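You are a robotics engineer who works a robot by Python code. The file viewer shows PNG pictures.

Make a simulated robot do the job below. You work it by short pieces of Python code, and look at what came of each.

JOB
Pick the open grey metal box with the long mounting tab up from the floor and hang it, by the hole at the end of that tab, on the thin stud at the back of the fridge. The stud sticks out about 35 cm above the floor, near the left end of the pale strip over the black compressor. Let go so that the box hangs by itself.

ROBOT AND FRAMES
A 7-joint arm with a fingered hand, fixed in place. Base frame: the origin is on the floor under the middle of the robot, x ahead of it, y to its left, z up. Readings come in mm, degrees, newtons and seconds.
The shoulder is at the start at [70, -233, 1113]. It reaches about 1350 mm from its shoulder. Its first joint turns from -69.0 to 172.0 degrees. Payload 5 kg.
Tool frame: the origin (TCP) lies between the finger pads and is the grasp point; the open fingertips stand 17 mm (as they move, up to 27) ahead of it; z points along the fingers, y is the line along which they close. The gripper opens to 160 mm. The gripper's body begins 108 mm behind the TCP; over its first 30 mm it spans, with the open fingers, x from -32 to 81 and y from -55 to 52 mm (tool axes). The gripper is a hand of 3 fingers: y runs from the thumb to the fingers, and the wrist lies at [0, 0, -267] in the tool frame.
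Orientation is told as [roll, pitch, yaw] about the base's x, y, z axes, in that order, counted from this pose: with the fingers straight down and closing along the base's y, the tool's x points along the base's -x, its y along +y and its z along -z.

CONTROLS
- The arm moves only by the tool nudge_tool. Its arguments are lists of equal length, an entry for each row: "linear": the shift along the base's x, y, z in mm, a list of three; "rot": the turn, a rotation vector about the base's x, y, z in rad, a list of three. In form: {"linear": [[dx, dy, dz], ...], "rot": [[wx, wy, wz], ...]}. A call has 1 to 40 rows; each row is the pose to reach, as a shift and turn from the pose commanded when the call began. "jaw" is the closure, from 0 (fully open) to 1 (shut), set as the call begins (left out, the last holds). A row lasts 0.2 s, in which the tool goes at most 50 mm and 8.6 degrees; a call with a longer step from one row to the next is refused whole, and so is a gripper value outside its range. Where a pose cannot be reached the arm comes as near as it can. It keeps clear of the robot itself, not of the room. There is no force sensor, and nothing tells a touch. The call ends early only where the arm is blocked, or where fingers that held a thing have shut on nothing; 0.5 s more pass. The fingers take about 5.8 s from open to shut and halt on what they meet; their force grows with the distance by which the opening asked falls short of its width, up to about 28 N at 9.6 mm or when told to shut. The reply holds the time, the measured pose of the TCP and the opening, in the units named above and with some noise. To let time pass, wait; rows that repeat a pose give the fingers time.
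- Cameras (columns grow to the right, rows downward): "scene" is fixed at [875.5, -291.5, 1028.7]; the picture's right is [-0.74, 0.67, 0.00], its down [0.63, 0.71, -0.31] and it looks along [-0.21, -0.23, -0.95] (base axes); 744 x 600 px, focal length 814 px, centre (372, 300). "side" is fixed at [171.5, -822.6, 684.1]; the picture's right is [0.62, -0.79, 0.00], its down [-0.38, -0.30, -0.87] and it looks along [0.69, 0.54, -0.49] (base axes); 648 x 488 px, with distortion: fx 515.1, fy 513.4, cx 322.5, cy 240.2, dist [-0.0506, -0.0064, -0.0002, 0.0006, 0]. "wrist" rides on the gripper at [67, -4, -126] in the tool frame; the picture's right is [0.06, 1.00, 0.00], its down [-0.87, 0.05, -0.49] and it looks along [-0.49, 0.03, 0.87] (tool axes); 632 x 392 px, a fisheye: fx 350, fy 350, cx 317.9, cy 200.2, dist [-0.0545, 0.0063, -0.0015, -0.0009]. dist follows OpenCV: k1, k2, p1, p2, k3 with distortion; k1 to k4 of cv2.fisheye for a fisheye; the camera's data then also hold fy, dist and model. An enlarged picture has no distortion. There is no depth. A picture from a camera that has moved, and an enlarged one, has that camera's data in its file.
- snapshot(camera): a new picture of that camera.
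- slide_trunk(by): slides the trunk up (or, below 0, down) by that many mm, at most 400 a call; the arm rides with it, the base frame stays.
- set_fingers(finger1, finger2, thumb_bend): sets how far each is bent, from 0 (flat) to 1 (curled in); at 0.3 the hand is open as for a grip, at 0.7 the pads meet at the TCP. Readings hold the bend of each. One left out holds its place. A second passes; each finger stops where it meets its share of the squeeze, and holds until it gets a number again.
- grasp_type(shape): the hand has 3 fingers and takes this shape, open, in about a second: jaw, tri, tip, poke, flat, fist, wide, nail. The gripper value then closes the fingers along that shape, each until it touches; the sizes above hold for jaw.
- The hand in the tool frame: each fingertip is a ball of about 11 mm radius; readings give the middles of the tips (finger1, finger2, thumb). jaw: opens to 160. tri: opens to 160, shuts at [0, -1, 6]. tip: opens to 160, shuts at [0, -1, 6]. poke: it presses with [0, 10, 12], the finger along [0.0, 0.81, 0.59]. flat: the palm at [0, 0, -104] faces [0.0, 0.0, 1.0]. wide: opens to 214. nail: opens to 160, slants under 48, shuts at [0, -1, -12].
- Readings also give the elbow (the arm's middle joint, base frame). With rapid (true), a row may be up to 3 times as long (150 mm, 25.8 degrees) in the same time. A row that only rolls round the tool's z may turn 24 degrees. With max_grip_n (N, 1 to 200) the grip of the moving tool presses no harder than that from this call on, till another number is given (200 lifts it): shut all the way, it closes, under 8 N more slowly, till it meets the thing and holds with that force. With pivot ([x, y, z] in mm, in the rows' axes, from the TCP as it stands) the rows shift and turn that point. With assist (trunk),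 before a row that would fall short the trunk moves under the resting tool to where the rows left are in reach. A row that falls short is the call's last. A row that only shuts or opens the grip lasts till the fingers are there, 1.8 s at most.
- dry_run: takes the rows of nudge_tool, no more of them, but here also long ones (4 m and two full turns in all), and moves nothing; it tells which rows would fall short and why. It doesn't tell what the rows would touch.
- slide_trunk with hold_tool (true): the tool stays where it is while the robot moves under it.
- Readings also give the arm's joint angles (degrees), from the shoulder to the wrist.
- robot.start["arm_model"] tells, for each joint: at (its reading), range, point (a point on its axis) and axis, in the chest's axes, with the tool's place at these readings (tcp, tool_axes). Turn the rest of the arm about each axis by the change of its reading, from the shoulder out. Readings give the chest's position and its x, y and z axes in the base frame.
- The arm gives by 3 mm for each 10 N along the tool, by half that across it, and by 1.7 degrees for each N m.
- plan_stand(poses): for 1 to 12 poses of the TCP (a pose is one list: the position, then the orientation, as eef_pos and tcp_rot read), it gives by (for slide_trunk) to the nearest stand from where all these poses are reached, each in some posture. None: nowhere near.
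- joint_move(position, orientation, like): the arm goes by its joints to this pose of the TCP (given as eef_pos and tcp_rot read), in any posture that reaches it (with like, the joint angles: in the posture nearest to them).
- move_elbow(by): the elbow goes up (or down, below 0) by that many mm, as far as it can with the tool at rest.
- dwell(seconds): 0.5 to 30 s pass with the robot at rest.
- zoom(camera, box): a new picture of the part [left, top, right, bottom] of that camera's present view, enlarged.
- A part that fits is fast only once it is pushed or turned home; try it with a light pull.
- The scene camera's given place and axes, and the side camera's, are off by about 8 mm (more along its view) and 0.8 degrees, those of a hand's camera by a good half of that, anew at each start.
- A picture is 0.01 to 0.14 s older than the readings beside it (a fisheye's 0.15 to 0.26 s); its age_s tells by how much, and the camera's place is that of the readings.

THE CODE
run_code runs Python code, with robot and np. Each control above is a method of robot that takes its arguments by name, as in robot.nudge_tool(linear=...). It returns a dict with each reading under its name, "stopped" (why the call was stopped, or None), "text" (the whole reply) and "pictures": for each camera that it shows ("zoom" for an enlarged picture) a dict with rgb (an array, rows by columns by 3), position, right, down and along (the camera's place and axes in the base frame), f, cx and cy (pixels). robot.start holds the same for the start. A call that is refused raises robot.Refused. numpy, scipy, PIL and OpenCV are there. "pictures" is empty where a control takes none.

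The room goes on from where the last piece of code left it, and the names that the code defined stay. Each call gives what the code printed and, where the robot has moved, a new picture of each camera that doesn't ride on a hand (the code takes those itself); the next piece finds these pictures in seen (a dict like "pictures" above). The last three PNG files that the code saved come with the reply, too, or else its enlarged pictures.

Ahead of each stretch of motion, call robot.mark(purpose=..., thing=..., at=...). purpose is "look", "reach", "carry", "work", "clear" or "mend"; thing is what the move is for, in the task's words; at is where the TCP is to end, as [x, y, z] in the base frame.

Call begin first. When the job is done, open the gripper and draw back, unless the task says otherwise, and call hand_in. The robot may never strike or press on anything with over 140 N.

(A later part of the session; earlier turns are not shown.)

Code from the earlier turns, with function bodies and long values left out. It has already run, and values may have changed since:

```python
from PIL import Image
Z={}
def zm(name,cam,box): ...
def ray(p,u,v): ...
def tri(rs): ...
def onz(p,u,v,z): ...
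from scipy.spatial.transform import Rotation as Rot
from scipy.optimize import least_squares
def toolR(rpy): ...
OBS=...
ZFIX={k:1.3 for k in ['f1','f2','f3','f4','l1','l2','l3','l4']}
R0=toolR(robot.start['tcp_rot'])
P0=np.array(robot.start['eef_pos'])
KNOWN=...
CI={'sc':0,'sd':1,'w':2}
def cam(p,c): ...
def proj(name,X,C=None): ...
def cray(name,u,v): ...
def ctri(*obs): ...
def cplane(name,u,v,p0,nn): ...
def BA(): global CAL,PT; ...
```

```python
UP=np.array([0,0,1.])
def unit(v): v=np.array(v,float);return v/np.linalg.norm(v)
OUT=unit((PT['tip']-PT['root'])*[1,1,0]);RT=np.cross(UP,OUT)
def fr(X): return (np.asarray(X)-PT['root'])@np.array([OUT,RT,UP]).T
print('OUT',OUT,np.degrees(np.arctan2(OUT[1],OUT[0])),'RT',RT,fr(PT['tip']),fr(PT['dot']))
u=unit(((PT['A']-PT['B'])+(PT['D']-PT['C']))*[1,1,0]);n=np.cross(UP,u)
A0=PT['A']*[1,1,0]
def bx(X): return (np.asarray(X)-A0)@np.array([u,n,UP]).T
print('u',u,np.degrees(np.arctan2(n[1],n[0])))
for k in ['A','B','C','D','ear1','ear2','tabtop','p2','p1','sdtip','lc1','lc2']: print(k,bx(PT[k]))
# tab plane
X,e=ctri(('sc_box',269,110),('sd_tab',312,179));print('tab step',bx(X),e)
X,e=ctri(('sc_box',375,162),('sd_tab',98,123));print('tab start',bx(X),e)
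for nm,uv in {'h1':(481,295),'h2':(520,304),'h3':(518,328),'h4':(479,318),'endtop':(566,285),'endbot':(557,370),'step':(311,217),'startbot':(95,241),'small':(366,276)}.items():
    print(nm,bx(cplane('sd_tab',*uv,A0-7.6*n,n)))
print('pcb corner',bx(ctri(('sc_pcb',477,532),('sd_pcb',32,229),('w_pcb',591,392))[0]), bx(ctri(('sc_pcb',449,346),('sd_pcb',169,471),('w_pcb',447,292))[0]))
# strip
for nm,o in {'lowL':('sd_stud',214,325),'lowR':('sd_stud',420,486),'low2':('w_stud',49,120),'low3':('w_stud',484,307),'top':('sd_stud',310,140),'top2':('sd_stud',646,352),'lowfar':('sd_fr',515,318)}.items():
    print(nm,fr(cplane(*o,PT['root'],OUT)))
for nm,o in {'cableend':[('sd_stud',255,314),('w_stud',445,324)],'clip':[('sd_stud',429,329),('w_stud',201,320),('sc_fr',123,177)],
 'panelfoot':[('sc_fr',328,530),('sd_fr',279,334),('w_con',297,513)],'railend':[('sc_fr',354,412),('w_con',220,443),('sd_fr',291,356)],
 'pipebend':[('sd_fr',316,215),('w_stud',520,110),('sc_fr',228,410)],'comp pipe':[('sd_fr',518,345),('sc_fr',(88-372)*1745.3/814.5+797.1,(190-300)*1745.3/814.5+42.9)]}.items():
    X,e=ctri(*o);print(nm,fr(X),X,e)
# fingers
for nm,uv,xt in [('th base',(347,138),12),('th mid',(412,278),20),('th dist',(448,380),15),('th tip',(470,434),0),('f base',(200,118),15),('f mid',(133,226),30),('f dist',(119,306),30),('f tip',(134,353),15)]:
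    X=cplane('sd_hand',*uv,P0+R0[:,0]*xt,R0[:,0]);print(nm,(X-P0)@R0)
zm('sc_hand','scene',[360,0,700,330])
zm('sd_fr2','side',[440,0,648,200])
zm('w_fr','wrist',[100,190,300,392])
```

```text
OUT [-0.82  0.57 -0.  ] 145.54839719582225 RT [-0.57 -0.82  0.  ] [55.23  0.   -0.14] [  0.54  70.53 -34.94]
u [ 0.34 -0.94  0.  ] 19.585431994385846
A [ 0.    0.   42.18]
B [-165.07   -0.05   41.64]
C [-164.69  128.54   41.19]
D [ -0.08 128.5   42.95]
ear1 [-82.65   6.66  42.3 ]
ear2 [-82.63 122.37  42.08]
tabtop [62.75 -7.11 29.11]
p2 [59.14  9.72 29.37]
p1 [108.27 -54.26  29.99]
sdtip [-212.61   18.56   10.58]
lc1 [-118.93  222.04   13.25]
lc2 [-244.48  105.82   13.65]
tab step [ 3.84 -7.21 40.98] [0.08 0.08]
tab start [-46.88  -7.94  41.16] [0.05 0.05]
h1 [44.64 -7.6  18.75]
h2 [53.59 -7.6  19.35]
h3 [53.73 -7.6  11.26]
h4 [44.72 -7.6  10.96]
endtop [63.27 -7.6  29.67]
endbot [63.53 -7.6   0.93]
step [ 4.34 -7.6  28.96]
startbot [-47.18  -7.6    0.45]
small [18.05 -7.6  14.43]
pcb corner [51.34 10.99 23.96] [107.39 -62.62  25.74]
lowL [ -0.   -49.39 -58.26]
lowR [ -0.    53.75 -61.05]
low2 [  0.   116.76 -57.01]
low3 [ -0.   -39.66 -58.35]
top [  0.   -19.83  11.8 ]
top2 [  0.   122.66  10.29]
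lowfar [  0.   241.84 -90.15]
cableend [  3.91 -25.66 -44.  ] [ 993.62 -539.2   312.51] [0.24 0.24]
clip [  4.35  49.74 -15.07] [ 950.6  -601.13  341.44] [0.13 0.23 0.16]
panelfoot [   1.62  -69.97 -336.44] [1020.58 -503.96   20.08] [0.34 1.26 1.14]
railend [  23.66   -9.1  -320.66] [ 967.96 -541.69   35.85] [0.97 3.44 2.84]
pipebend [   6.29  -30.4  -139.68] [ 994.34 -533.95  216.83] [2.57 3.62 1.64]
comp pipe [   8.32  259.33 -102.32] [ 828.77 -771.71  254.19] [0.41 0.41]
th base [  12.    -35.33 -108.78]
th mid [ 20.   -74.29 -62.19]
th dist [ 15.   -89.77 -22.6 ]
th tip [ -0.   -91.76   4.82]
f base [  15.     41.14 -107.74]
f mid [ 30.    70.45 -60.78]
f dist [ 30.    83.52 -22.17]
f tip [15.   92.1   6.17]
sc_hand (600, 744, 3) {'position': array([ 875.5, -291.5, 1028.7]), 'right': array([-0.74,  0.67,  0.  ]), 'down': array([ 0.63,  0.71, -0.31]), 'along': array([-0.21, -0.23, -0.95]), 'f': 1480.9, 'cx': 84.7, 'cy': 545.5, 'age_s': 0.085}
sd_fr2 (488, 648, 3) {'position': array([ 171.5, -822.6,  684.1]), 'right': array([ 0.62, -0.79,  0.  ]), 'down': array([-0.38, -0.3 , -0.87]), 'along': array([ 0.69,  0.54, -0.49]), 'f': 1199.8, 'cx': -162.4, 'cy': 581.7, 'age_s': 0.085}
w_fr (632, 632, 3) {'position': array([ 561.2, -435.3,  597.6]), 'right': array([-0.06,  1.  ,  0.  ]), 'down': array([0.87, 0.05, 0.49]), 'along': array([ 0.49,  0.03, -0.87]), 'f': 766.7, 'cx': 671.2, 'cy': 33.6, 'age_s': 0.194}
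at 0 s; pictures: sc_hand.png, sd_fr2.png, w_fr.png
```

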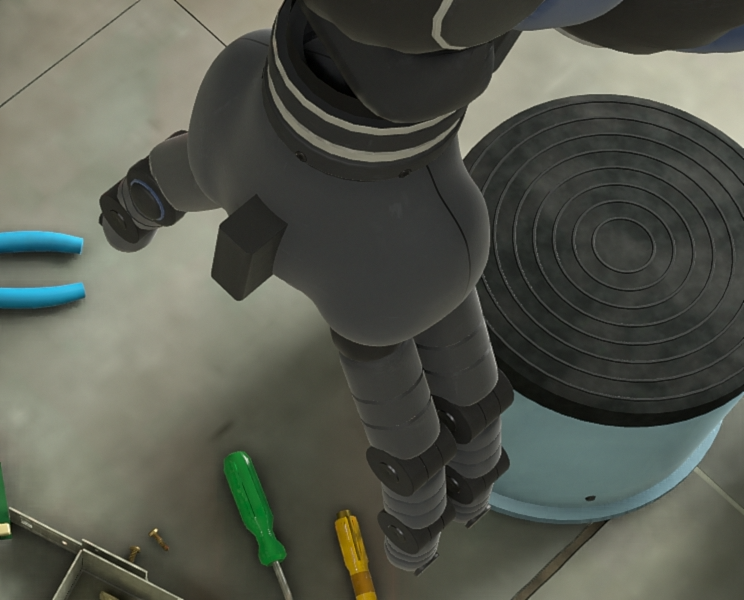

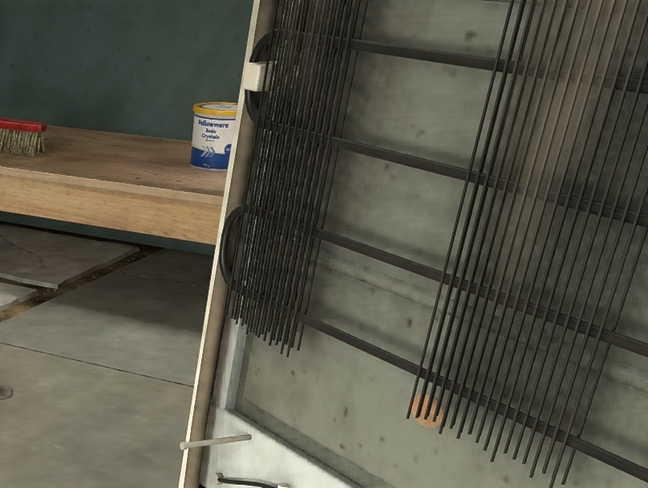

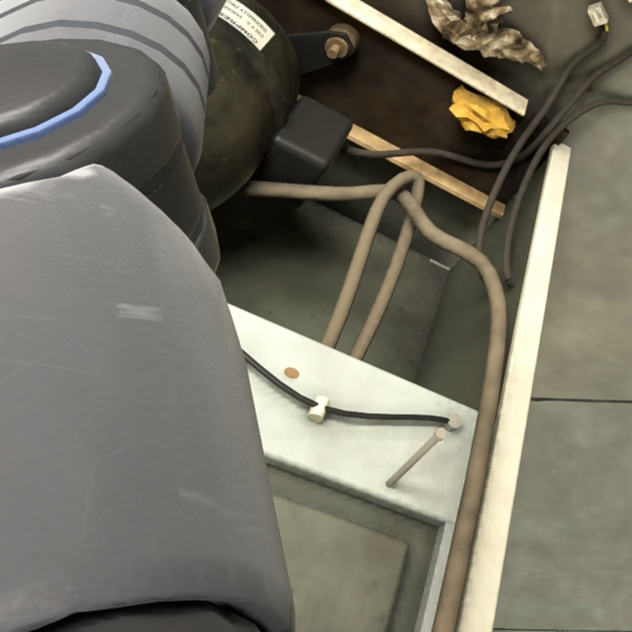

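```python
Bf=np.array([u,n,UP]).T   # box axes on the floor
def rpy(R): return Rot.from_matrix(R@np.diag([-1.,1,-1])).as_euler('xyz',degrees=True)
def graspR(al):
    a=np.radians(al);z=-np.array([np.sin(a),0,np.cos(a)]);y=np.array([0,1.,0]);return np.array([np.cross(y,z),y,z]).T
HOLE=np.array([49.2,-7.0,15.0])
def hangB(phi,psi):
    B=np.array([UP,OUT,RT]).T
    B=Rot.from_rotvec(RT*np.radians(phi)).as_matrix()@B
    return Rot.from_rotvec(-UP*np.radians(psi)).as_matrix()@B
print(hangB(27,15).T@np.array([OUT,RT,UP]).T)
am=robot.start['arm_model'];CH=np.array(robot.start['chest position'])
def fk(q,dz):
    Rm=np.eye(3);t=np.zeros(3);pts=[]
    for i in range(7):
        p=np.array(am['point'][i]);pts.append(Rm@p+t+CH+[0,0,dz])
        Ri=Rot.from_rotvec(unit(am['axis'][i])*np.radians(q[i]-am['at'][i])).as_matrix()
        t=t+Rm@(p-Ri@p);Rm=Rm@Ri
    return Rm@np.array(am['tcp'])+t+CH+[0,0,dz],Rm@np.array(am['tool_axes']).T,np.array(pts)
lo,hi=np.array(am['range']).T
def ik(P,R,q0,dz):
    def f(q):
        p,Rm,_=fk(q,dz);return np.r_[p-P,300*Rot.from_matrix(Rm@R.T).as_rotvec(),0.02*(q-q0)*[1,1,1,1,.3,.3,.1]]
    s=least_squares(f,np.clip(q0,lo+.1,hi-.1),bounds=(lo,hi));return s.x,np.abs(s.fun[:6]).max()
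for al in (25,32,40):
    G=graspR(al);g=np.array([-93,64.3,23.])-G[:,2]*12
    poses=[(A0+Bf@g+[0,0,70],Bf@G),(A0+Bf@g,Bf@G),(A0+Bf@g+[0,0,100],Bf@G)]
    for phi,psi,o in [(0,0,75),(0,0,42),(27,12,38)]:
        B=hangB(phi,psi);poses.append((PT['root']+OUT*o+B@(g-HOLE),B@G))
    print(al,g,robot.plan_stand(poses=[list(map(float,np.r_[P,rpy(R)])) for P,R in poses])['text'])
    for dz in (-200,-280):
        q=np.array(am['at'])
        for P,R in poses:
            q,e=ik(P,R,q,dz);pts=fk(q,dz)[2];print(' ',dz,P,q.round(0),round(e,1),'elbow',pts[3].round(0),'wrist',fr(pts[5]).round(0))
for nm,o in {'loop':[('sd_fr',372,318),('w_fr',412,178),('sc_fr',220,293)],'junction':[('sd_fr',385,316),('w_fr',392,190)],'relay':[('sd_fr',431,358),('w_fr',322,177),('sc_fr',176,205)]}.items():
    X,e=ctri(*o);print(nm,fr(X),e)
```

```text
[[ 0.44 -0.12  0.89]
 [ 0.86 -0.23 -0.45]
 [ 0.26  0.97 -0.  ]]
25 [-87.93  64.3   33.88] by: -500.0
  -200 [ 674.89 -429.38  103.88] [  19.   -0.   32.   73.   20. -110.  -68.] 0.0 elbow [ 283. -255.  393.] wrist [238. 130. -11.]
  -200 [ 674.89 -429.38   33.88] [  21.   -0.   35.   63.   19. -101.  -70.] 0.0 elbow [ 298. -255.  399.] wrist [238. 130. -81.]
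  -200 [ 674.89 -429.38  133.88] [  19.   -1.   33.   77.   15. -113.  -64.] 0.0 elbow [ 282. -250.  392.] wrist [238. 130.  19.]
  -200 [ 851.01 -495.38  219.38] [  51.    5.  108.   50.  -51. -108. -172.] 0.0 elbow [ 494. -317.  553.] wrist [146. 261. -24.]
  -200 [ 878.22 -514.05  219.38] [  49.    8.  102.   42.  -48. -102. -172.] 0.0 elbow [ 481. -354.  548.] wrist [113. 261. -24.]
  -200 [ 936.43 -553.16  201.96] [  41.   10.   88.   37.  -63.  -65. -172.] 0.0 elbow [ 428. -368.  501.] wrist [143. 244. -54.]
  -280 [ 674.89 -429.38  103.88] [  20.   -4.   38.   83.    0. -115.  -53.] 9.3 elbow [ 290. -223.  315.] wrist [244. 129. -17.]
  -280 [ 674.89 -429.38   33.88] [  20.   -3.   39.   75.    1. -110.  -54.] 0.0 elbow [ 291. -234.  316.] wrist [238. 130. -81.]
  -280 [ 674.89 -429.38  133.88] [  19.   -4.   38.   86.    0. -115.  -52.] 20.3 elbow [ 287. -215.  314.] wrist [253. 127.   6.]
  -280 [ 851.01 -495.38  219.38] [  57.    1.  109.   61.  -50. -115. -172.] 9.8 elbow [ 536. -278.  522.] wrist [142. 254. -27.]
  -280 [ 878.22 -514.05  219.38] [  57.    4.  107.   56.  -48. -113. -172.] 0.0 elbow [ 531. -308.  519.] wrist [113. 261. -24.]
  -280 [ 936.43 -553.16  201.96] [  50.    4.  102.   52.  -67.  -84. -172.] 0.0 elbow [ 494. -310.  472.] wrist [143. 244. -54.]
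32 [-86.64  64.3   33.18] by: -500.0
  -200 [ 675.33 -430.59  103.18] [  22.    1.   35.   67.   22. -113.  -73.] 0.0 elbow [ 309. -268.  405.] wrist [213. 148. -27.]
  -200 [ 675.33 -430.59   33.18] [  24.    2.   39.   57.   20. -104.  -74.] 0.0 elbow [ 327. -274.  414.] wrist [213. 148. -97.]
  -200 [ 675.33 -430.59  133.18] [  23.   -2.   43.   72.    0. -115.  -56.] 3.1 elbow [ 318. -239.  408.] wrist [215. 147.   1.]
  -200 [ 851.41 -494.8   220.67] [  50.    1.   99.   56.  -48. -106. -172.] 0.0 elbow [ 493. -285.  546.] wrist [146. 244.   5.]
  -200 [ 878.62 -513.47  220.67] [  48.    5.   95.   49.  -45. -101. -172.] 0.0 elbow [ 485. -321.  543.] wrist [113. 244.   5.]
  -200 [ 936.54 -552.26  203.11] [  41.    4.   84.   49.  -57.  -67. -172.] 0.0 elbow [ 436. -314.  493.] wrist [153. 225. -28.]
  -280 [ 675.33 -430.59  103.18] [  23.   -4.   43.   78.    0. -115.  -55.] 22.9 elbow [ 313. -223.  326.] wrist [226. 142. -41.]
  -280 [ 675.33 -430.59   33.18] [  23.   -2.   43.   70.    1. -114.  -57.] 0.0 elbow [ 319. -244.  329.] wrist [213. 148. -97.]
  -280 [ 675.33 -430.59  133.18] [  22.   -5.   42.   82.    0. -115.  -54.] 33.0 elbow [ 309. -214.  324.] wrist [235. 140. -17.]
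  -280 [ 851.41 -494.8   220.67] [  56.   -2.  102.   67.  -48. -115. -172.] 0.9 elbow [ 533. -252.  515.] wrist [146. 244.   5.]
  -280 [ 878.62 -513.47  220.67] [  55.    1.   98.   60.  -46. -111. -171.] 0.0 elbow [ 526. -282.  508.] wrist [113. 244.   5.]
  -280 [ 936.54 -552.26  203.11] [  48.   -1.   93.   61.  -60.  -81. -172.] 0.0 elbow [ 489. -267.  459.] wrist [153. 225. -28.]
40 [-85.29  64.3   32.19] by: -500.0
  -200 [ 675.78 -431.87  102.19] [  27.    0.   48.   61.    0. -115.  -58.] 3.2 elbow [ 348. -266.  425.] wrist [188. 166. -52.]
  -200 [ 675.78 -431.87   32.19] [  28.    3.   49.   49.    1. -107.  -60.] 0.0 elbow [ 356. -295.  432.] wrist [ 188.  166. -120.]
  -200 [ 675.78 -431.87  132.19] [  27.   -1.   48.   64.   -0. -115.  -58.] 18.4 elbow [ 347. -256.  424.] wrist [190. 162. -31.]
  -200 [ 851.96 -493.99  222.03] [  47.   -2.   89.   62.  -42. -104. -172.] 0.0 elbow [ 481. -256.  530.] wrist [146. 222.  37.]
  -200 [ 879.17 -512.66  222.03] [  46.    2.   85.   55.  -40. -100. -172.] 0.0 elbow [ 479. -291.  531.] wrist [113. 222.  37.]
  -200 [ 936.83 -551.13  204.31] [  38.   -0.   76.   58.  -48.  -66. -172.] 0.0 elbow [ 427. -270.  480.] wrist [163. 200.   0.]
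  -280 [ 675.78 -431.87  102.19] [  26.   -3.   47.   71.    0. -115.  -57.] 39.5 elbow [ 341. -236.  340.] wrist [201. 156. -72.]
  -280 [ 675.78 -431.87   32.19] [  27.   -0.   48.   62.   -0. -115.  -58.] 8.4 elbow [ 348. -263.  345.] wrist [ 188.  164. -125.]
  -280 [ 675.78 -431.87  132.19] [  26.   -4.   47.   75.    0. -115.  -56.] 49.8 elbow [ 337. -223.  338.] wrist [210. 152. -47.]
  -280 [ 851.96 -493.99  222.03] [  52.   -5.   91.   71.  -42. -112. -172.] 0.0 elbow [ 515. -225.  490.] wrist [146. 222.  37.]
  -280 [ 879.17 -512.66  222.03] [  52.   -2.   87.   65.  -40. -109. -171.] 0.0 elbow [ 513. -257.  487.] wrist [113. 222.  37.]
  -280 [ 936.83 -551.13  204.31] [  44.   -4.   82.   68.  -50.  -77. -172.] 0.0 elbow [ 468. -231.  436.] wrist [163. 200.   0.]
loop [ -25.76   48.72 -233.93] [3.65 0.92 2.77]
junction [ -39.59   56.2  -227.88] [0.22 0.22]
relay [ -58.66  106.03 -242.59] [ 7.17 11.91 11.67]
at 0 s; pictures: scene, side
```

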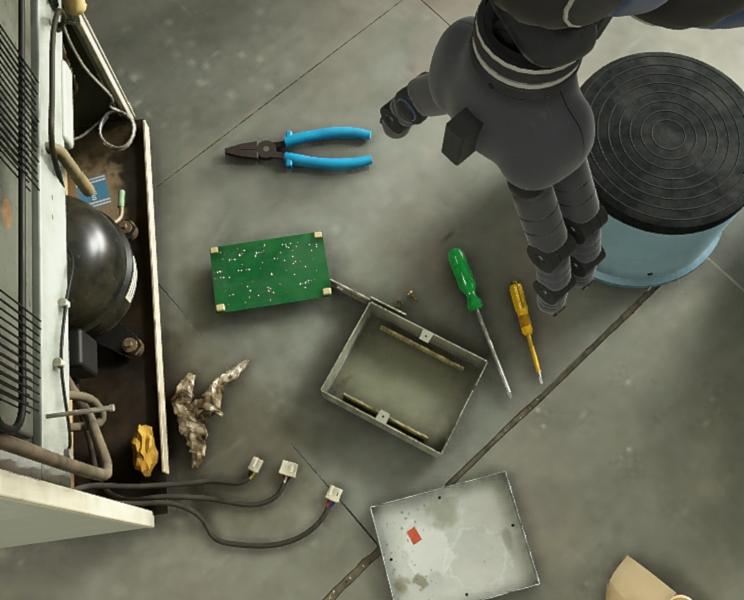

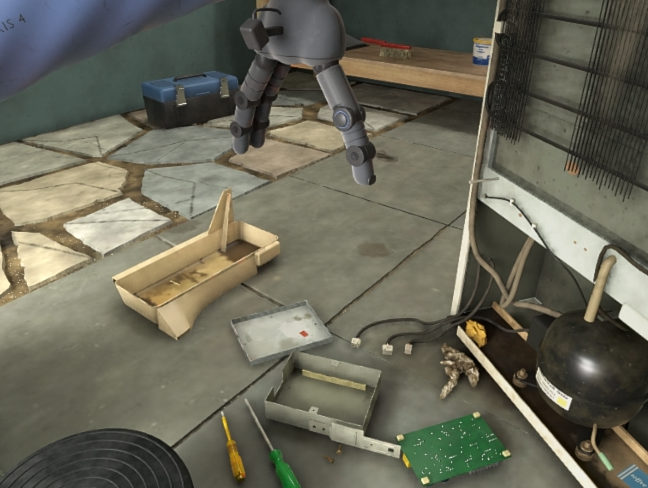

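```python
def ik2(P,R,q0,dz):
    # posture with best joint margin
    def f(q):
        p,Rm,_=fk(q,dz);m=np.minimum(q-lo,hi-q)
        return np.r_[p-P,300*Rot.from_matrix(Rm@R.T).as_rotvec(),0.004*(q-q0)*[1,1,1,1,.3,.3,.1],0.03*np.maximum(0,15-m)]
    s=least_squares(f,np.clip(q0,lo+.1,hi-.1),bounds=(lo,hi));return s.x,np.abs(s.fun[:6]).max()
def segd(a,b,c,d):
    t=np.linspace(0,1,60)[:,None];return np.linalg.norm((a+t*(b-a))[:,None]-(c+t*(d-c))[None],axis=2).min()
SD=np.array([171.5,-822.6,684.1])
for flip in (0,1):
  for al in (20,32):
    G=graspR(al)@(np.diag([-1,-1,1.]) if flip else np.eye(3));g=np.array([-96,64.3,23.])-G[:,2]*12
    poses=[(A0+Bf@g+[0,0,70],Bf@G),(A0+Bf@g,Bf@G)]
    for phi,psi,o in [(0,0,75),(10,5,75),(27,12,38)]:
        B=hangB(phi,psi);poses.append((PT['root']+OUT*o+B@(g-HOLE),B@G))
    for dz in (-170,-230):
        print('flip',flip,'al',al,'dz',dz)
        q=np.array(am['at']);q[6]+=200*flip
        for P,R in poses:
            q,e=ik2(P,R,q,dz);pts=fk(q,dz)[2];print('  ',q.round(0),round(e,1),'elbow',pts[3].round(0),'wrist',fr(pts[5]).round(0),'sight',round(segd(pts[3],pts[5],SD,PT['tip'])))
```

```text
flip 0 al 20 dz -170
   [  17.   -2.   33.   74.    8. -103.  -58.] 0.0 elbow [ 268. -238.  416.] wrist [258. 115.  -2.] sight 129
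   [ 19.  -1.  36.  64.   8. -95. -60.] 0.0 elbow [ 280. -246.  421.] wrist [258. 115. -72.] sight 176
   [  37.   38.  -31.   25.  -69.   39. -100.] 0.0 elbow [ 372. -562.  600.] wrist [146. 270. -50.] sight 77
   [ 29.  38. -23.  37. -56.  34. -98.] 0.0 elbow [ 318. -571.  567.] wrist [160. 264. -61.] sight 109
   [  32.   36.  -27.   30.  -40.   37. -105.] 0.0 elbow [ 346. -553.  571.] wrist [134. 255. -77.] sight 103
flip 0 al 20 dz -230
   [  17.   -3.   34.   81.    4. -110.  -54.] 0.0 elbow [ 267. -231.  356.] wrist [258. 115.  -2.] sight 129
   [  18.   -2.   35.   73.    3. -102.  -54.] 0.0 elbow [ 270. -236.  357.] wrist [258. 115. -72.] sight 176
   [ 28.  40. -14.  43. -70.  26. -92.] 0.0 elbow [ 310. -588.  518.] wrist [146. 270. -50.] sight 120
   [ 23.  39. -11.  49. -59.  24. -93.] 0.0 elbow [ 277. -586.  496.] wrist [160. 264. -61.] sight 143
   [  26.   38.  -13.   44.  -46.   25. -105.] 0.0 elbow [ 300. -572.  497.] wrist [134. 255. -77.] sight 141
flip 0 al 32 dz -170
   [  23.   -1.   42.   64.    6. -109.  -61.] 0.0 elbow [ 317. -254.  438.] wrist [216. 146. -27.] sight 115
   [  25.    1.   44.   53.    6. -100.  -63.] 0.0 elbow [ 330. -275.  446.] wrist [216. 146. -97.] sight 176
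   [  46.    6.   99.   44.  -64. -100. -157.] 0.0 elbow [ 464. -335.  555.] wrist [146. 244.   2.] sight 67
   [  42.    6.   92.   46.  -68.  -85. -157.] 0.0 elbow [ 441. -326.  531.] wrist [167. 237. -10.] sight 89
   [  33.   12.   63.   40.  -61.  -46. -158.] 0.0 elbow [ 382. -382.  499.] wrist [152. 226. -30.] sight 106
flip 0 al 32 dz -230
   [  23.   -3.   43.   72.    0. -115.  -56.] 3.3 elbow [ 317. -236.  378.] wrist [217. 145. -29.] sight 117
   [  24.   -1.   44.   63.    0. -108.  -57.] 0.0 elbow [ 320. -253.  380.] wrist [216. 146. -97.] sight 176
   [  53.    2.  106.   56.  -62. -112. -161.] 0.0 elbow [ 511. -294.  540.] wrist [146. 244.   2.] sight 67
   [  50.    2.  104.   56.  -71. -100. -159.] 0.0 elbow [ 496. -289.  519.] wrist [167. 237. -10.] sight 87
   [  38.    6.   75.   51.  -65.  -61. -158.] 0.0 elbow [ 418. -329.  452.] wrist [152. 226. -30.] sight 110
flip 1 al 20 dz -170
   [  17.   -2.   34.   74.    8. -103.  122.] 0.0 elbow [ 268. -238.  416.] wrist [258. 115.  -2.] sight 129
   [ 19.  -1.  36.  64.   8. -95. 121.] 0.0 elbow [ 280. -246.  421.] wrist [258. 115. -72.] sight 176
   [  48.   10.   85.   37.   53. -103.  -83.] 0.0 elbow [ 479. -372.  582.] wrist [146. 270. -50.] sight 90
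   [ 51.   9.  96.  39.  51. -94. -93.] 0.0 elbow [ 493. -362.  595.] wrist [160. 264. -62.] sight 99
   [ 54.  11. 112.  37.  20. -82. -84.] 0.0 elbow [ 501. -374.  610.] wrist [134. 256. -77.] sight 89
flip 1 al 20 dz -230
   [  17.   -3.   34.   81.    4. -110.  126.] 0.0 elbow [ 267. -231.  356.] wrist [258. 115.  -2.] sight 129
   [  18.   -2.   35.   73.    3. -102.  126.] 0.0 elbow [ 270. -236.  357.] wrist [258. 115. -72.] sight 176
   [  49.    1.   90.   58.   15. -110.  -47.] 0.0 elbow [ 495. -282.  518.] wrist [146. 270. -50.] sight 110
   [  52.    0.   97.   59.   13. -104.  -55.] 0.0 elbow [ 509. -272.  533.] wrist [160. 264. -62.] sight 119
   [ 56.   4. 107.  51.  10. -90. -70.] 0.0 elbow [ 527. -313.  565.] wrist [134. 256. -77.] sight 104
flip 1 al 32 dz -170
   [  23.   -1.   42.   64.    6. -109.  119.] 0.0 elbow [ 317. -254.  438.] wrist [216. 146. -27.] sight 115
   [  25.    1.   44.   53.    5. -100.  117.] 0.0 elbow [ 330. -275.  446.] wrist [216. 146. -97.] sight 176
   [  46.    3.   75.   51.   45. -101.  -70.] 0.0 elbow [ 478. -301.  561.] wrist [146. 244.   2.] sight 66
   [ 50.   1.  87.  53.  47. -92. -83.] 0.0 elbow [ 501. -284.  585.] wrist [167. 237. -10.] sight 77
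   [ 55.   1. 104.  53.  12. -78. -71.] 0.0 elbow [ 522. -283.  612.] wrist [152. 226. -30.] sight 78
flip 1 al 32 dz -230
   [  23.   -3.   43.   72.    0. -115.  124.] 3.3 elbow [ 317. -237.  378.] wrist [217. 145. -29.] sight 117
   [  24.   -1.   44.   63.    0. -108.  123.] 0.0 elbow [ 320. -254.  380.] wrist [216. 146. -97.] sight 176
   [  46.   -3.   79.   65.   15. -107.  -41.] 0.0 elbow [ 483. -246.  501.] wrist [146. 244.   2.] sight 76
   [ 49.  -4.  83.  66.  27. -99. -60.] 0.0 elbow [ 497. -232.  517.] wrist [167. 237. -10.] sight 89
   [ 56.  -3. 100.  62.  10. -84. -65.] 0.0 elbow [ 534. -246.  565.] wrist [152. 226. -30.] sight 87
at 0 s; pictures: none, as the robot has not moved
```

```python
def swivel(pts):
    S,E,W=pts[1],pts[3],pts[5];a=unit(W-S);d=unit(-UP+a*a[2]);r=np.cross(d,a)
    return np.degrees(np.arctan2((E-S)@r,(E-S)@d))
def ik3(P,R,sw,dz,seeds):
    best=None
    def f(q):
        p,Rm,pts=fk(q,dz);return np.r_[p-P,300*Rot.from_matrix(Rm@R.T).as_rotvec(),swivel(pts)-sw]
    for q0 in seeds:
        s=least_squares(f,np.clip(q0,lo+.1,hi-.1),bounds=(lo,hi),max_nfev=30)
        if best is None or s.cost<best.cost: best=s
        if best.cost<.01:break
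    return best.x,np.abs(best.fun).max()
al=28;G=graspR(al);g=np.array([-93,64.3,23.])-G[:,2]*12
poses={'pre':(A0+Bf@g+[0,0,70],Bf@G),'grasp':(A0+Bf@g,Bf@G)}
for phi,psi,o in [(0,0,75),(10,5,70),(27,12,38)]:
    B=hangB(phi,psi);poses[(phi,psi,o)]=(PT['root']+OUT*o+B@(g-HOLE),B@G)
for dz in (-220,-300):
    for k,(P,R) in poses.items():
        print(dz,k)
        q=np.array([15,40,-20,60,-60,-50 if isinstance(k,str) else 30,-90.])
        for sw in (80,60,40,20,0):
            q1,e=ik3(P,R,sw,dz,[q])
            pts=fk(q1,dz)[2]
            if e<1:q=q1
            print('   sw',sw,q1.round(0),round(e,1),pts[3].round(0),'sight',round(segd(pts[3],pts[5],SD,PT['tip'])))
```

```text
-220 pre
   sw 80 [ 43.  23.  31.   8. -84. -81.  25.] 38.2 [ 443. -474.  548.] sight 106
   sw 60 [ 42.  22.  39.  11. -84. -89.  24.] 38.5 [ 435. -464.  533.] sight 111
   sw 40 [ 41.  19.  47.  15. -84. -97.  23.] 38.5 [ 429. -448.  517.] sight 115
   sw 20 [  40.   16.   57.   21.  -84. -106.   21.] 38.1 [ 425. -420.  498.] sight 119
   sw 0 [  19.    4.   24.   71.   40. -115.  -83.] 9.0 [ 287. -291.  377.] sight 115
-220 grasp
   sw 80 [ 32.  37. -37.  47. -81. -12.  58.] 0.0 [ 343. -554.  519.] sight 164
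   sw 60 [ 29.  34. -25.  47. -84. -22.  55.] 9.6 [ 330. -535.  496.] sight 173
   sw 40 [ 27.  33. -19.  48. -84. -26.  54.] 24.5 [ 318. -528.  483.] sight 179
   sw 20 [ 25.  31. -13.  48. -84. -31.  52.] 38.5 [ 309. -515.  468.] sight 186
   sw 0 [  31.    9.   57.   38.  -84. -103.   18.] 12.0 [ 376. -350.  435.] sight 176
-220 (0, 0, 75)
   sw 80 [ 29.  48. -32.  55. -54.  29. -74.] 0.0 [ 287. -637.  566.] sight 82
   sw 60 [ 27.  39.  -8.  48. -72.  12. -90.] 0.0 [ 301. -582.  517.] sight 99
   sw 40 [ 28.  31.  14.  42. -83.  -8. -99.] 0.0 [ 326. -531.  490.] sight 102
   sw 20 [  27.   28.   21.   44.  -84.  -14. -100.] 12.6 [ 322. -513.  475.] sight 106
   sw 0 [  26.   26.   25.   46.  -84.  -18. -100.] 27.5 [ 319. -498.  464.] sight 109
-220 (10, 5, 70)
   sw 80 [ 25.  49. -34.  60. -39.  26. -73.] 0.0 [ 264. -644.  561.] sight 97
   sw 60 [ 22.  40. -10.  54. -58.  13. -90.] 0.0 [ 269. -588.  504.] sight 115
   sw 40 [  23.   31.   12.   50.  -71.   -3. -102.] 0.0 [ 291. -529.  468.] sight 120
   sw 20 [  26.   23.   31.   46.  -80.  -22. -111.] 0.0 [ 323. -477.  453.] sight 119
   sw 0 [  30.   18.   47.   43.  -84.  -38. -118.] 3.0 [ 352. -438.  451.] sight 117
-220 (27, 12, 38)
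   sw 80 [ 27.  48. -40.  57. -20.  22. -77.] 0.0 [ 274. -636.  557.] sight 103
   sw 60 [ 22.  39. -14.  54. -40.  14. -97.] 0.0 [ 270. -583.  501.] sight 124
   sw 40 [  22.   31.    8.   49.  -54.    1. -114.] 0.0 [ 289. -525.  464.] sight 130
   sw 20 [  25.   23.   28.   46.  -63.  -14. -127.] 0.0 [ 318. -470.  447.] sight 130
   sw 0 [  29.   17.   47.   44.  -68.  -31. -139.] 0.0 [ 353. -423.  445.] sight 127
-300 pre
   sw 80 [  49.   24.   53.    2.  -84. -106.   25.] 58.0 [ 461. -492.  503.] sight 108
   sw 60 [  48.   22.   62.    5.  -84. -115.   25.] 58.5 [ 458. -478.  487.] sight 113
   sw 40 [  47.   21.   63.    8.  -84. -115.   24.] 62.6 [ 456. -465.  476.] sight 120
   sw 20 [  46.   19.   63.   12.  -84. -115.   23.] 66.3 [ 454. -451.  465.] sight 126
   sw 0 [  45.   17.   64.   16.  -84. -115.   23.] 69.6 [ 452. -436.  453.] sight 133
-300 grasp
   sw 80 [ 44.  23.  34.   8. -84. -85.  24.] 40.7 [ 446. -476.  472.] sight 162
   sw 60 [ 43.  22.  42.  11. -84. -92.  24.] 41.1 [ 439. -465.  457.] sight 169
   sw 40 [  42.   19.   50.   14.  -84. -100.   23.] 41.2 [ 433. -449.  442.] sight 175
   sw 20 [  41.   16.   59.   19.  -84. -109.   21.] 41.0 [ 430. -423.  425.] sight 181
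   sw 0 [  19.    3.   27.   73.   33. -115.  -77.] 10.4 [ 285. -280.  295.] sight 173
-300 (0, 0, 75)
   sw 80 [ 28.  54. -32.  66. -51.  28. -65.] 0.0 [ 260. -674.  520.] sight 105
   sw 60 [ 24.  43.  -8.  61. -70.  13. -78.] 0.0 [ 271. -617.  453.] sight 119
   sw 40 [ 25.  34.  12.  56. -84.  -4. -86.] 0.0 [ 298. -555.  411.] sight 121
   sw 20 [ 24.  32.  15.  58. -84.  -7. -86.] 16.2 [ 294. -543.  400.] sight 121
   sw 0 [ 23.  31.  18.  59. -84.  -9. -86.] 33.1 [ 291. -531.  390.] sight 122
-300 (10, 5, 70)
   sw 80 [ 24.  54. -33.  70. -38.  23. -65.] 0.0 [ 241. -679.  514.] sight 118
   sw 60 [ 20.  44.  -8.  66. -58.  12. -80.] 0.0 [ 244. -619.  442.] sight 129
   sw 40 [ 21.  34.  11.  62. -72.  -3. -91.] 0.0 [ 268. -551.  393.] sight 130
   sw 20 [ 24.  25.  29.  58. -83. -20. -98.] 0.0 [ 308. -486.  370.] sight 129
   sw 0 [  25.   22.   33.   59.  -84.  -24. -100.] 14.8 [ 313. -466.  362.] sight 130
-300 (27, 12, 38)
   sw 80 [ 26.  53. -37.  68. -22.  17. -72.] 0.0 [ 251. -671.  510.] sight 125
   sw 60 [ 20.  43. -12.  65. -41.  10. -89.] 0.0 [ 245. -615.  438.] sight 140
   sw 40 [  20.   33.    8.   62.  -55.   -2. -104.] 0.0 [ 264. -546.  388.] sight 142
   sw 20 [  23.   24.   27.   59.  -66.  -17. -115.] 0.0 [ 299. -478.  362.] sight 141
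   sw 0 [  28.   16.   45.   56.  -73.  -33. -126.] 0.0 [ 345. -418.  358.] sight 139
at 0 s; pictures: none, as the robot has not moved
```

```python
AX=np.array([unit(a) for a in am['axis']]);PP=np.array(am['point']);AT=np.array(am['at'])
KK=[np.array([[0,-a[2],a[1]],[a[2],0,-a[0]],[-a[1],a[0],0]]) for a in AX];K2=[k@k for k in KK]
TCP0=np.array(am['tcp']);TA=np.array(am['tool_axes']).T
def fk(q,dz):
    Rm=np.eye(3);t=CH+[0,0,dz];pts=[];d=np.radians(np.array(q)-AT);s_=np.sin(d);c_=1-np.cos(d)
    for i in range(7):
        p=PP[i];pts.append(Rm@p+t);Ri=np.eye(3)+s_[i]*KK[i]+c_[i]*K2[i]
        t=t+Rm@(p-Ri@p);Rm=Rm@Ri
    return Rm@TCP0+t,Rm@TA,np.array(pts)
seeds=[np.array(x,float) for x in ([30,40,-40,50,-70,-10,58],[20,10,20,50,-40,-70,0],[20,0,35,50,0,-80,-50],[40,50,-80,50,-50,20,70])]
for al in (15,28):
  G=graspR(al);g=np.array([-93,64.3,23.])-G[:,2]*12
  for dz in (-130,-190):
    for h in (80,0):
        print(al,dz,h)
        for sw in (130,110,90,60,30,0,-20):
            q1,e=ik3(A0+Bf@g+[0,0,h],Bf@G,sw,dz,seeds)
            if e<1: print('   sw',sw,q1.round(0),fk(q1,dz)[2][3].round(0))
print('start swivel',swivel(fk(AT,0)[2]))
```

```text
15 -130 80
   sw 130 [  64.   46. -116.   70.  -40.   12.   98.] [ 437. -611.  784.]
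   sw 110 [ 48.  47. -85.  67. -56.   0.  84.] [ 377. -620.  713.]
   sw 90 [ 34.  44. -55.  64. -68. -14.  73.] [ 329. -599.  642.]
   sw 60 [ 23.  33. -19.  59. -81. -38.  60.] [ 288. -527.  555.]
15 -130 0
   sw 130 [  55.   40. -110.   57.  -39.   14.   92.] [ 434. -567.  713.]
   sw 110 [ 43.  40. -81.  53. -54.   1.  76.] [ 383. -568.  657.]
   sw 90 [ 33.  37. -54.  50. -64. -14.  63.] [ 343. -547.  604.]
   sw 60 [ 24.  28. -19.  47. -71. -39.  46.] [ 304. -491.  541.]
   sw 30 [ 20.  18.  10.  47. -70. -63.  28.] [ 285. -416.  496.]
   sw 0 [ 17.   6.  32.  55. -47. -83.  -6.] [ 268. -315.  463.]
   sw -20 [ 20.  -2.  33.  59.  29. -86. -78.] [ 290. -239.  465.]
15 -190 80
   sw 130 [  70.   49. -120.   78.  -41.   11.  101.] [ 436. -635.  775.]
   sw 110 [ 52.  51. -87.  75. -58.   0.  89.] [ 373. -648.  693.]
   sw 90 [ 36.  48. -56.  72. -72. -13.  79.] [ 323. -628.  611.]
   sw 0 [  16.    7.   10.   74.   63. -109.  -95.] [ 258. -311.  399.]
   sw -20 [  20.   -5.   46.   77.  -41. -105.  -19.] [ 285. -211.  404.]
15 -190 0
   sw 130 [  61.   44. -115.   67.  -39.   12.   97.] [ 437. -602.  707.]
   sw 110 [ 47.  46. -84.  64. -55.   1.  82.] [ 378. -609.  639.]
   sw 90 [ 34.  42. -55.  61. -67. -14.  71.] [ 332. -588.  573.]
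   sw 60 [ 23.  32. -19.  56. -79. -38.  57.] [ 290. -519.  491.]
   sw 0 [ 21.   7.  37.  56. -79. -88.  23.] [ 294. -326.  415.]
   sw -20 [  22.    0.   25.   60.   68.  -92. -111.] [ 315. -252.  417.]
28 -130 80
   sw 130 [  59.   44. -109.   58.  -44.   29.   89.] [ 428. -600.  751.]
   sw 110 [ 45.  43. -77.  53. -64.  14.  72.] [ 385. -593.  686.]
   sw 90 [ 36.  39. -49.  47. -76.  -3.  61.] [ 356. -565.  629.]
   sw -20 [  22.   -1.   41.   63.    5. -104.  -60.] [ 307. -254.  473.]
28 -130 0
   sw 130 [ 49.  35. -97.  39. -52.  29.  75.] [ 428. -528.  664.]
   sw 110 [ 39.  28. -48.  22. -73.  -4.  44.] [ 411. -478.  609.]
   sw 90 [ 36.  25. -18.  18. -75. -30.  31.] [ 398. -466.  589.]
   sw 60 [ 32.  22.   6.  21. -73. -51.  23.] [ 375. -452.  564.]
   sw 30 [ 29.  18.  26.  26. -69. -69.  13.] [ 354. -423.  536.]
   sw 0 [ 26.  11.  42.  36. -55. -85.  -5.] [ 335. -362.  504.]
   sw -20 [ 24.   2.  44.  49.  -5. -93. -53.] [ 324. -285.  484.]
28 -190 80
   sw 130 [  65.   48. -114.   68.  -43.   28.   94.] [ 426. -631.  746.]
   sw 110 [ 49.  49. -81.  63. -63.  15.  79.] [ 376. -632.  670.]
   sw 90 [ 36.  44. -51.  59. -77.  -1.  69.] [ 341. -606.  599.]
   sw -20 [  22.   -2.   41.   72.    0. -111.  -55.] [ 304. -239.  411.]
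28 -190 0
   sw 130 [  56.   42. -107.   55.  -45.   29.   87.] [ 429. -587.  672.]
   sw 110 [ 44.  41. -75.  48. -64.  14.  69.] [ 388. -576.  610.]
   sw 90 [ 35.  37. -47.  43. -76.  -5.  57.] [ 363. -547.  559.]
   sw 0 [ 29.  11.  48.  37. -84. -92.  21.] [ 356. -371.  459.]
   sw -20 [  26.    2.   55.   52.  -53. -101.  -12.] [ 337. -288.  431.]
start swivel -1.9933986550492138
at 0 s; pictures: none, as the robot has not moved
```

```python
from scipy.spatial.transform import Slerp
def rows(ps,P,R): return dict(linear=[list(map(float,p-P)) for p,_ in ps],rot=[list(map(float,Rot.from_matrix(r@R.T).as_rotvec())) for _,r in ps])
print('stool',tri([ray(robot.start['pictures']['scene'],669,135),ray(robot.start['pictures']['side'],80,503)]))
for al in (15,28):
  G=graspR(al);g=np.array([-93,64.3,23.])-G[:,2]*12
  for dz in (-150,-220):
    ps=[(A0+Bf@g+[0,0,80],Bf@G),(A0+Bf@g,Bf@G),(A0+Bf@g+[0,0,80],Bf@G)]
    for phi,psi,o in [(5,3,80),(5,3,42),(27,12,38)]:
        B=hangB(phi,psi);ps.append((PT['root']+OUT*o+B@(g-HOLE),B@G))
    ps=[(p-[0,0,dz],r) for p,r in ps]
    r=robot.dry_run(**rows(ps,P0,R0));print(al,dz,r['text'])
# joint path from the start to the elbow-out posture
G=graspR(25);g=np.array([-93,64.3,23.])-G[:,2]*12
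q1,e=ik3(A0+Bf@g+[0,0,80],Bf@G,105,-200,seeds);print(q1,e)
for t in np.linspace(0,1,11):
    p,Rm,pts=fk(AT+t*(q1-AT),0);print(round(t,1),p.round(0),rpy(Rm).round(0),'wrist',fr(pts[5]).round(0),'elbow',pts[3].round(0))
```

```text
stool (array([ 278.23, -414.95,  169.01]), [np.float64(7.585012660759963), np.float64(7.585012660759938)])
15 -150 would fall short: row 5, 6 (row 5: joint 7 at its end (1 is at the shoulder); short by 21.0 mm and 0.0 degrees; another posture of the arm reaches the last pose; with assist the robot looks for a place from which the rows are in reach)
fingertips at the last pose, as now bent (base frame): [[887.0, -499.0, 298.0], [884.0, -484.0, 323.0], [995.0, -610.0, 393.0]]
15 -220 would fall short: row 4, 5, 6 (row 4: the arm would meet the robot's body; short by 156.0 mm and 105.0 degrees; another posture of the arm reaches the last pose; with assist the robot looks for a place from which the rows are in reach)
fingertips at the last pose, as now bent (base frame): [[887.0, -499.0, 368.0], [884.0, -484.0, 393.0], [995.0, -610.0, 463.0]]
28 -150 every row is in reach
fingertips at the last pose, as now bent (base frame): [[885.0, -500.0, 300.0], [887.0, -481.0, 323.0], [995.0, -609.0, 395.0]]
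28 -220 would fall short: row 1 (row 1: joint 6 at its end (1 is at the shoulder); short by 124.0 mm and 66.0 degrees; another posture of the arm reaches the last pose; with assist the robot looks for a place from which the rows are in reach)
fingertips at the last pose, as now bent (base frame): [[885.0, -500.0, 370.0], [887.0, -481.0, 393.0], [995.0, -609.0, 465.0]]
[ 46.58  49.73 -74.91  66.75 -65.51   8.37  79.74] 3.410605131648481e-13
0.0 [ 628. -432.  475.] [-0. -0.  0.] wrist [368.  92. 385.] elbow [ 173. -255.  560.]
0.1 [ 746. -413.  503.] [ -8. -13.  -3.] wrist [348.  11. 404.] elbow [ 212. -297.  572.]
0.2 [ 844. -371.  530.] [ -9. -26.  -4.] wrist [342. -58. 411.] elbow [ 249. -338.  590.]
0.3 [ 915. -313.  544.] [ -4. -36.  -6.] wrist [ 343. -112.  403.] elbow [ 281. -379.  612.]
0.4 [ 954. -253.  537.] [  5. -41. -10.] wrist [ 346. -146.  382.] elbow [ 310. -419.  639.]
0.5 [ 961. -207.  507.] [ 17. -39. -16.] wrist [ 346. -157.  349.] elbow [ 333. -458.  669.]
0.6 [ 940. -189.  459.] [ 25. -30. -21.] wrist [ 338. -145.  310.] elbow [ 351. -497.  703.]
0.7 [ 895. -205.  403.] [ 29. -17. -26.] wrist [ 321. -108.  270.] elbow [ 363. -534.  739.]
0.8 [ 832. -257.  353.] [ 26.  -0. -33.] wrist [297. -49. 235.] elbow [ 369. -571.  776.]
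0.9 [ 757. -335.  321.] [ 17.  15. -47.] wrist [267.  32. 210.] elbow [ 368. -606.  815.]
1.0 [ 675. -429.  314.] [ -0.  25. -70.] wrist [238. 130. 199.] elbow [ 361. -639.  854.]
at 0 s; pictures: scene, side
```

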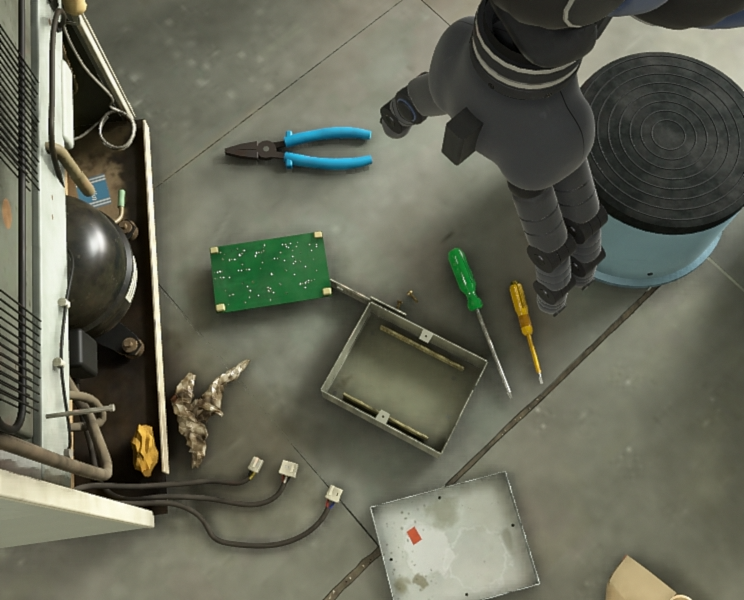

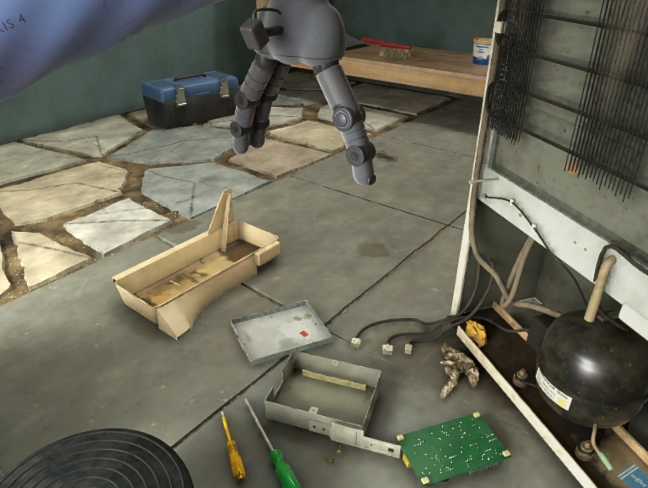

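```python
def sm(t): t=np.clip(t,0,1);return t*t*(3-2*t)
def Rv(ax,deg): return Rot.from_rotvec(unit(ax)*np.radians(deg)).as_matrix()
def track(ps,q,dz):
    out=[]
    for P,R in ps:
        def f(x):
            p,Rm,_=fk(x,dz);return np.r_[p-P,300*Rot.from_matrix(Rm@R.T).as_rotvec(),0.05*(x-q)]
        s=least_squares(f,np.clip(q,lo+.01,hi-.01),bounds=(lo,hi));q=s.x;out.append((q,np.abs(s.fun[:6]).max()))
    return out
def steps(ps,P,R):
    a=[(P,R)]+list(ps);d=[np.linalg.norm(a[i+1][0]-a[i][0]) for i in range(len(ps))];r=[np.degrees(Rot.from_matrix(a[i+1][1]@a[i][1].T).magnitude()) for i in range(len(ps))]
    return round(max(d),1),round(max(r),1),round(sum(d)),round(sum(r))
AL=30;DZ=-175
G=graspR(AL);g=np.array([-92,64.3,23.])-G[:,2]*12
Pg=A0+Bf@g;Rg=Bf@G
yaw=np.degrees(np.arctan2(n[1],n[0]))-90
def reach(Ps,N=14,h=75):
    return [(Ps+(Pg+[0,0,h]-Ps)*sm(t),Rv(UP,yaw*sm(t))@Rv([0,1,0],AL*sm((t-.15)/.85))@np.diag([-1.,1,-1])) for t in np.arange(1,N+1)/N]
pr=reach(P0+[0,0,DZ],16);print(steps(pr,P0+[0,0,DZ],R0),np.abs(pr[-1][1]-Rg).max())
tr=track(pr+[(Pg,Rg),(Pg+[0,0,60],Rg)],AT,DZ)
for q,e in tr[1::2]:print(q.round(0),round(e,1))
qL=tr[-1][0]
B1=hangB(12,5);P1=PT['root']+OUT*75+B1@(g-HOLE);R1=B1@G
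qE,e=ik3(P1,R1,30,DZ,[np.array([25,30,15,45,-70,0,-100.])]);print('end',qE,e)
N=30
for mode in ('geo','joint','half'):
    pc=[]
    for t in np.arange(1,N+1)/N:
        Ra=Slerp([0,1],Rot.from_matrix([Rg,R1]))(t).as_matrix();Rb=fk(qL+(qE-qL)*t,DZ)[1]
        R=Ra if mode=='geo' else Rot.from_matrix(Rb).as_matrix() if mode=='joint' else Slerp([0,1],Rot.from_matrix([Ra,Rb]))(.6).as_matrix()
        pc.append((Pg+[0,0,60]+(P1-Pg-[0,0,60])*t,R))
    print(mode,steps(pc,Pg+[0,0,60],Rg))
    fin=[]
    for phi,psi,o in [(12,5,42),(27,12,38)]:
        B=hangB(phi,psi);fin.append((PT['root']+OUT*o+B@(g-HOLE),B@G))
    tr=track(pc+fin,qL,DZ)
    for q,e in tr[2:30:3]+tr[30:]:print('  ',q.round(0),round(e,1))
    allp=[(p-[0,0,DZ],r) for p,r in pr[3::4]+[(Pg,Rg),(Pg+[0,0,60],Rg)]+pc+fin]
    print(robot.dry_run(**rows(allp,P0,R0))['text'])
```

```text
(np.float64(17.8), np.float64(7.3), 190, 77) 1.1102230246251565e-16
[   7.    1.   21.  106.   -4. -113. -104.] 0.0
[   7.    2.   19.  103.   -1. -112.  -97.] 0.0
[   8.    3.   18.   98.    3. -112.  -89.] 0.0
[  11.    3.   19.   90.    8. -112.  -81.] 0.0
[  14.    3.   22.   82.   13. -112.  -76.] 0.0
[  18.    2.   28.   74.   17. -112.  -73.] 0.0
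[  21.    1.   33.   68.   20. -110.  -72.] 0.0
[  22.    1.   35.   66.   21. -110.  -72.] 0.0
[  22.    1.   36.   64.   20. -108.  -71.] 0.0
end [  24.89   25.8    22.29   42.33  -72.81  -13.99 -114.7 ] 6.821210263296962e-13
geo (np.float64(8.2), np.float64(4.9), 245, 147)
   [  21.   -1.   38.   69.   14. -104.  -79.] 0.0
   [ 21.  -3.  40.  73.   9. -99. -88.] 0.0
   [ 22.  -6.  45.  76.   2. -95. -98.] 0.0
   [  23.   -8.   51.   78.   -6.  -91. -108.] 0.0
   [  27.  -10.   59.   79.  -15.  -87. -119.] 0.0
   [  31.  -11.   69.   77.  -25.  -85. -130.] 0.0
   [  36.  -10.   78.   74.  -35.  -85. -141.] 0.0
   [  40.   -7.   88.   68.  -45.  -86. -151.] 0.0
   [  44.   -2.   95.   60.  -54.  -89. -160.] 0.0
   [  45.    4.   99.   48.  -60.  -90. -170.] 0.0
   [  44.    7.   93.   42.  -54.  -84. -172.] 0.0
   [  39.    8.   82.   41.  -58.  -61. -172.] 0.0
every row is in reach
fingertips at the last pose, as now bent (base frame): [[884.0, -500.0, 326.0], [887.0, -481.0, 349.0], [995.0, -609.0, 421.0]]
joint (np.float64(8.2), np.float64(5.6), 245, 152)
   [  19.    0.   31.   70.   15. -103.  -76.] 0.0
   [ 17.   0.  27.  76.  10. -97. -82.] 0.0
   [ 15.  -0.  26.  80.   4. -90. -89.] 0.0
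   [ 13.  -2.  29.  83.  -4. -84. -97.] 0.0
   [  14.   -4.   35.   84.  -14.  -77. -107.] 0.0
   [  17.   -6.   44.   83.  -29.  -72. -115.] 0.0
   [  21.   -6.   54.   79.  -46.  -69. -121.] 0.0
   [  26.   -2.   63.   70.  -63.  -67. -125.] 0.0
   [  30.    4.   67.   57.  -75.  -63. -128.] 0.0
   [  34.   13.   68.   38.  -80.  -59. -136.] 0.0
   [  37.   17.   66.   30.  -73.  -57. -143.] 0.0
   [  33.   12.   64.   38.  -63.  -45. -157.] 0.0
every row is in reach
fingertips at the last pose, as now bent (base frame): [[884.0, -500.0, 326.0], [887.0, -481.0, 349.0], [995.0, -609.0, 421.0]]
half (np.float64(8.2), np.float64(5.3), 245, 149)
   [  20.   -0.   34.   70.   15. -103.  -77.] 0.0
   [ 18.  -1.  33.  75.   9. -98. -85.] 0.0
   [ 17.  -3.  34.  79.   3. -92. -93.] 0.0
   [  17.   -5.   38.   81.   -5.  -86. -102.] 0.0
   [  19.   -8.   45.   82.  -16.  -81. -112.] 0.0
   [  23.  -10.   55.   81.  -28.  -78. -122.] 0.0
   [  28.   -9.   67.   77.  -43.  -77. -131.] 0.0
   [  34.   -6.   78.   69.  -57.  -78. -138.] 0.0
   [  38.   -0.   86.   57.  -69.  -80. -144.] 0.0
   [  40.    8.   89.   41.  -75.  -80. -151.] 0.0
   [  41.   12.   84.   35.  -66.  -75. -157.] 0.0
   [  38.    8.   80.   41.  -59.  -60. -170.] 0.0
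every row is in reach
fingertips at the last pose, as now bent (base frame): [[884.0, -500.0, 326.0], [887.0, -481.0, 349.0], [995.0, -609.0, 421.0]]
at 0 s; pictures: scene, side
```

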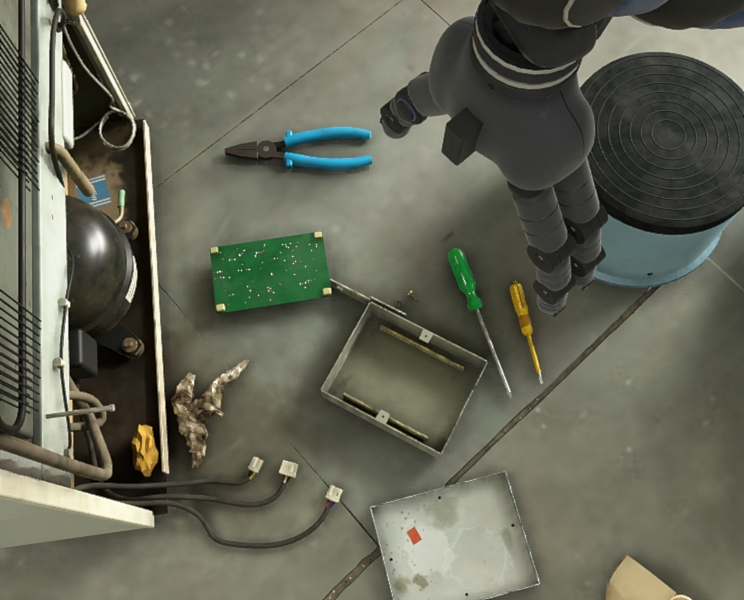

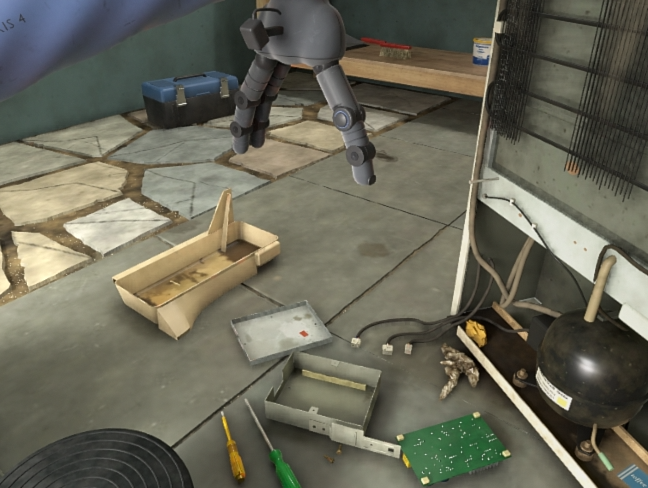

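```python
def show(r):
    global last
    last=r
    print({k:r[k] for k in ['stopped','clock','eef_pos','tcp_rot','grip_width','bend','fingertips','joint angles','elbow','chest position']})
robot.mark(purpose='reach',thing='open grey metal box',at=list(map(float,Pg)))
r=robot.slide_trunk(by=DZ);show(r)
CP=P0+[0,0,DZ];CR=np.diag([-1.,1,-1])
def go(ps,**kw):
    global CP,CR
    r=robot.nudge_tool(**rows(ps,CP,CR),**kw);CP,CR=ps[-1][0].copy(),ps[-1][1].copy();show(r)
    print('err',np.array(r['eef_pos'])-CP,np.degrees(Rot.from_matrix(toolR(r['tcp_rot'])@CR.T).as_rotvec()));return r
pr=reach(CP,15)
d=robot.dry_run(**rows(pr+[(Pg,Rg)],CP,CR));print(d['text'])
if 'every row is in reach' in d['text']:
    r=go(pr)
    W1=robot.snapshot(camera='wrist')['pictures']['wrist'];Image.fromarray(W1['rgb']).save('w1.png')
```

```text
{'stopped': None, 'clock': 2.7, 'eef_pos': [629.0, -430.1, 294.4], 'tcp_rot': [0.2, 0.1, 0.1], 'grip_width': 159.9, 'bend': [0.3, 0.3, 0.3], 'fingertips': [[15.7, 90.0, 7.1], [-15.3, 90.8, 7.2], [1.4, -92.4, 5.4]], 'joint angles': [7.0, 0.6, 21.5, 107.7, -4.8, -114.4, -107.0], 'elbow': [172.3, -251.1, 386.2], 'chest position': [3.5, -2.5, 936.9]}
every row is in reach
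fingertips at the last pose, as now bent (base frame): [[753.0, -385.0, 38.0], [762.0, -409.0, 23.0], [587.0, -459.0, 32.0]]
{'stopped': None, 'clock': 6.9, 'eef_pos': [673.4, -430.0, 111.3], 'tcp_rot': [0.1, 29.9, -70.2], 'grip_width': 159.9, 'bend': [0.3, 0.3, 0.3], 'fingertips': [[15.6, 90.2, 5.7], [-15.3, 90.8, 5.9], [1.4, -92.4, 5.4]], 'joint angles': [21.2, 0.5, 35.4, 68.3, 18.9, -110.6, -70.2], 'elbow': [301.6, -257.9, 427.0], 'chest position': [4.1, -2.8, 938.2]}
err [-2.14  1.19  2.91] [-0.06 -0.12  0.16]
at 7 s; pictures: scene, side, w1.png
```

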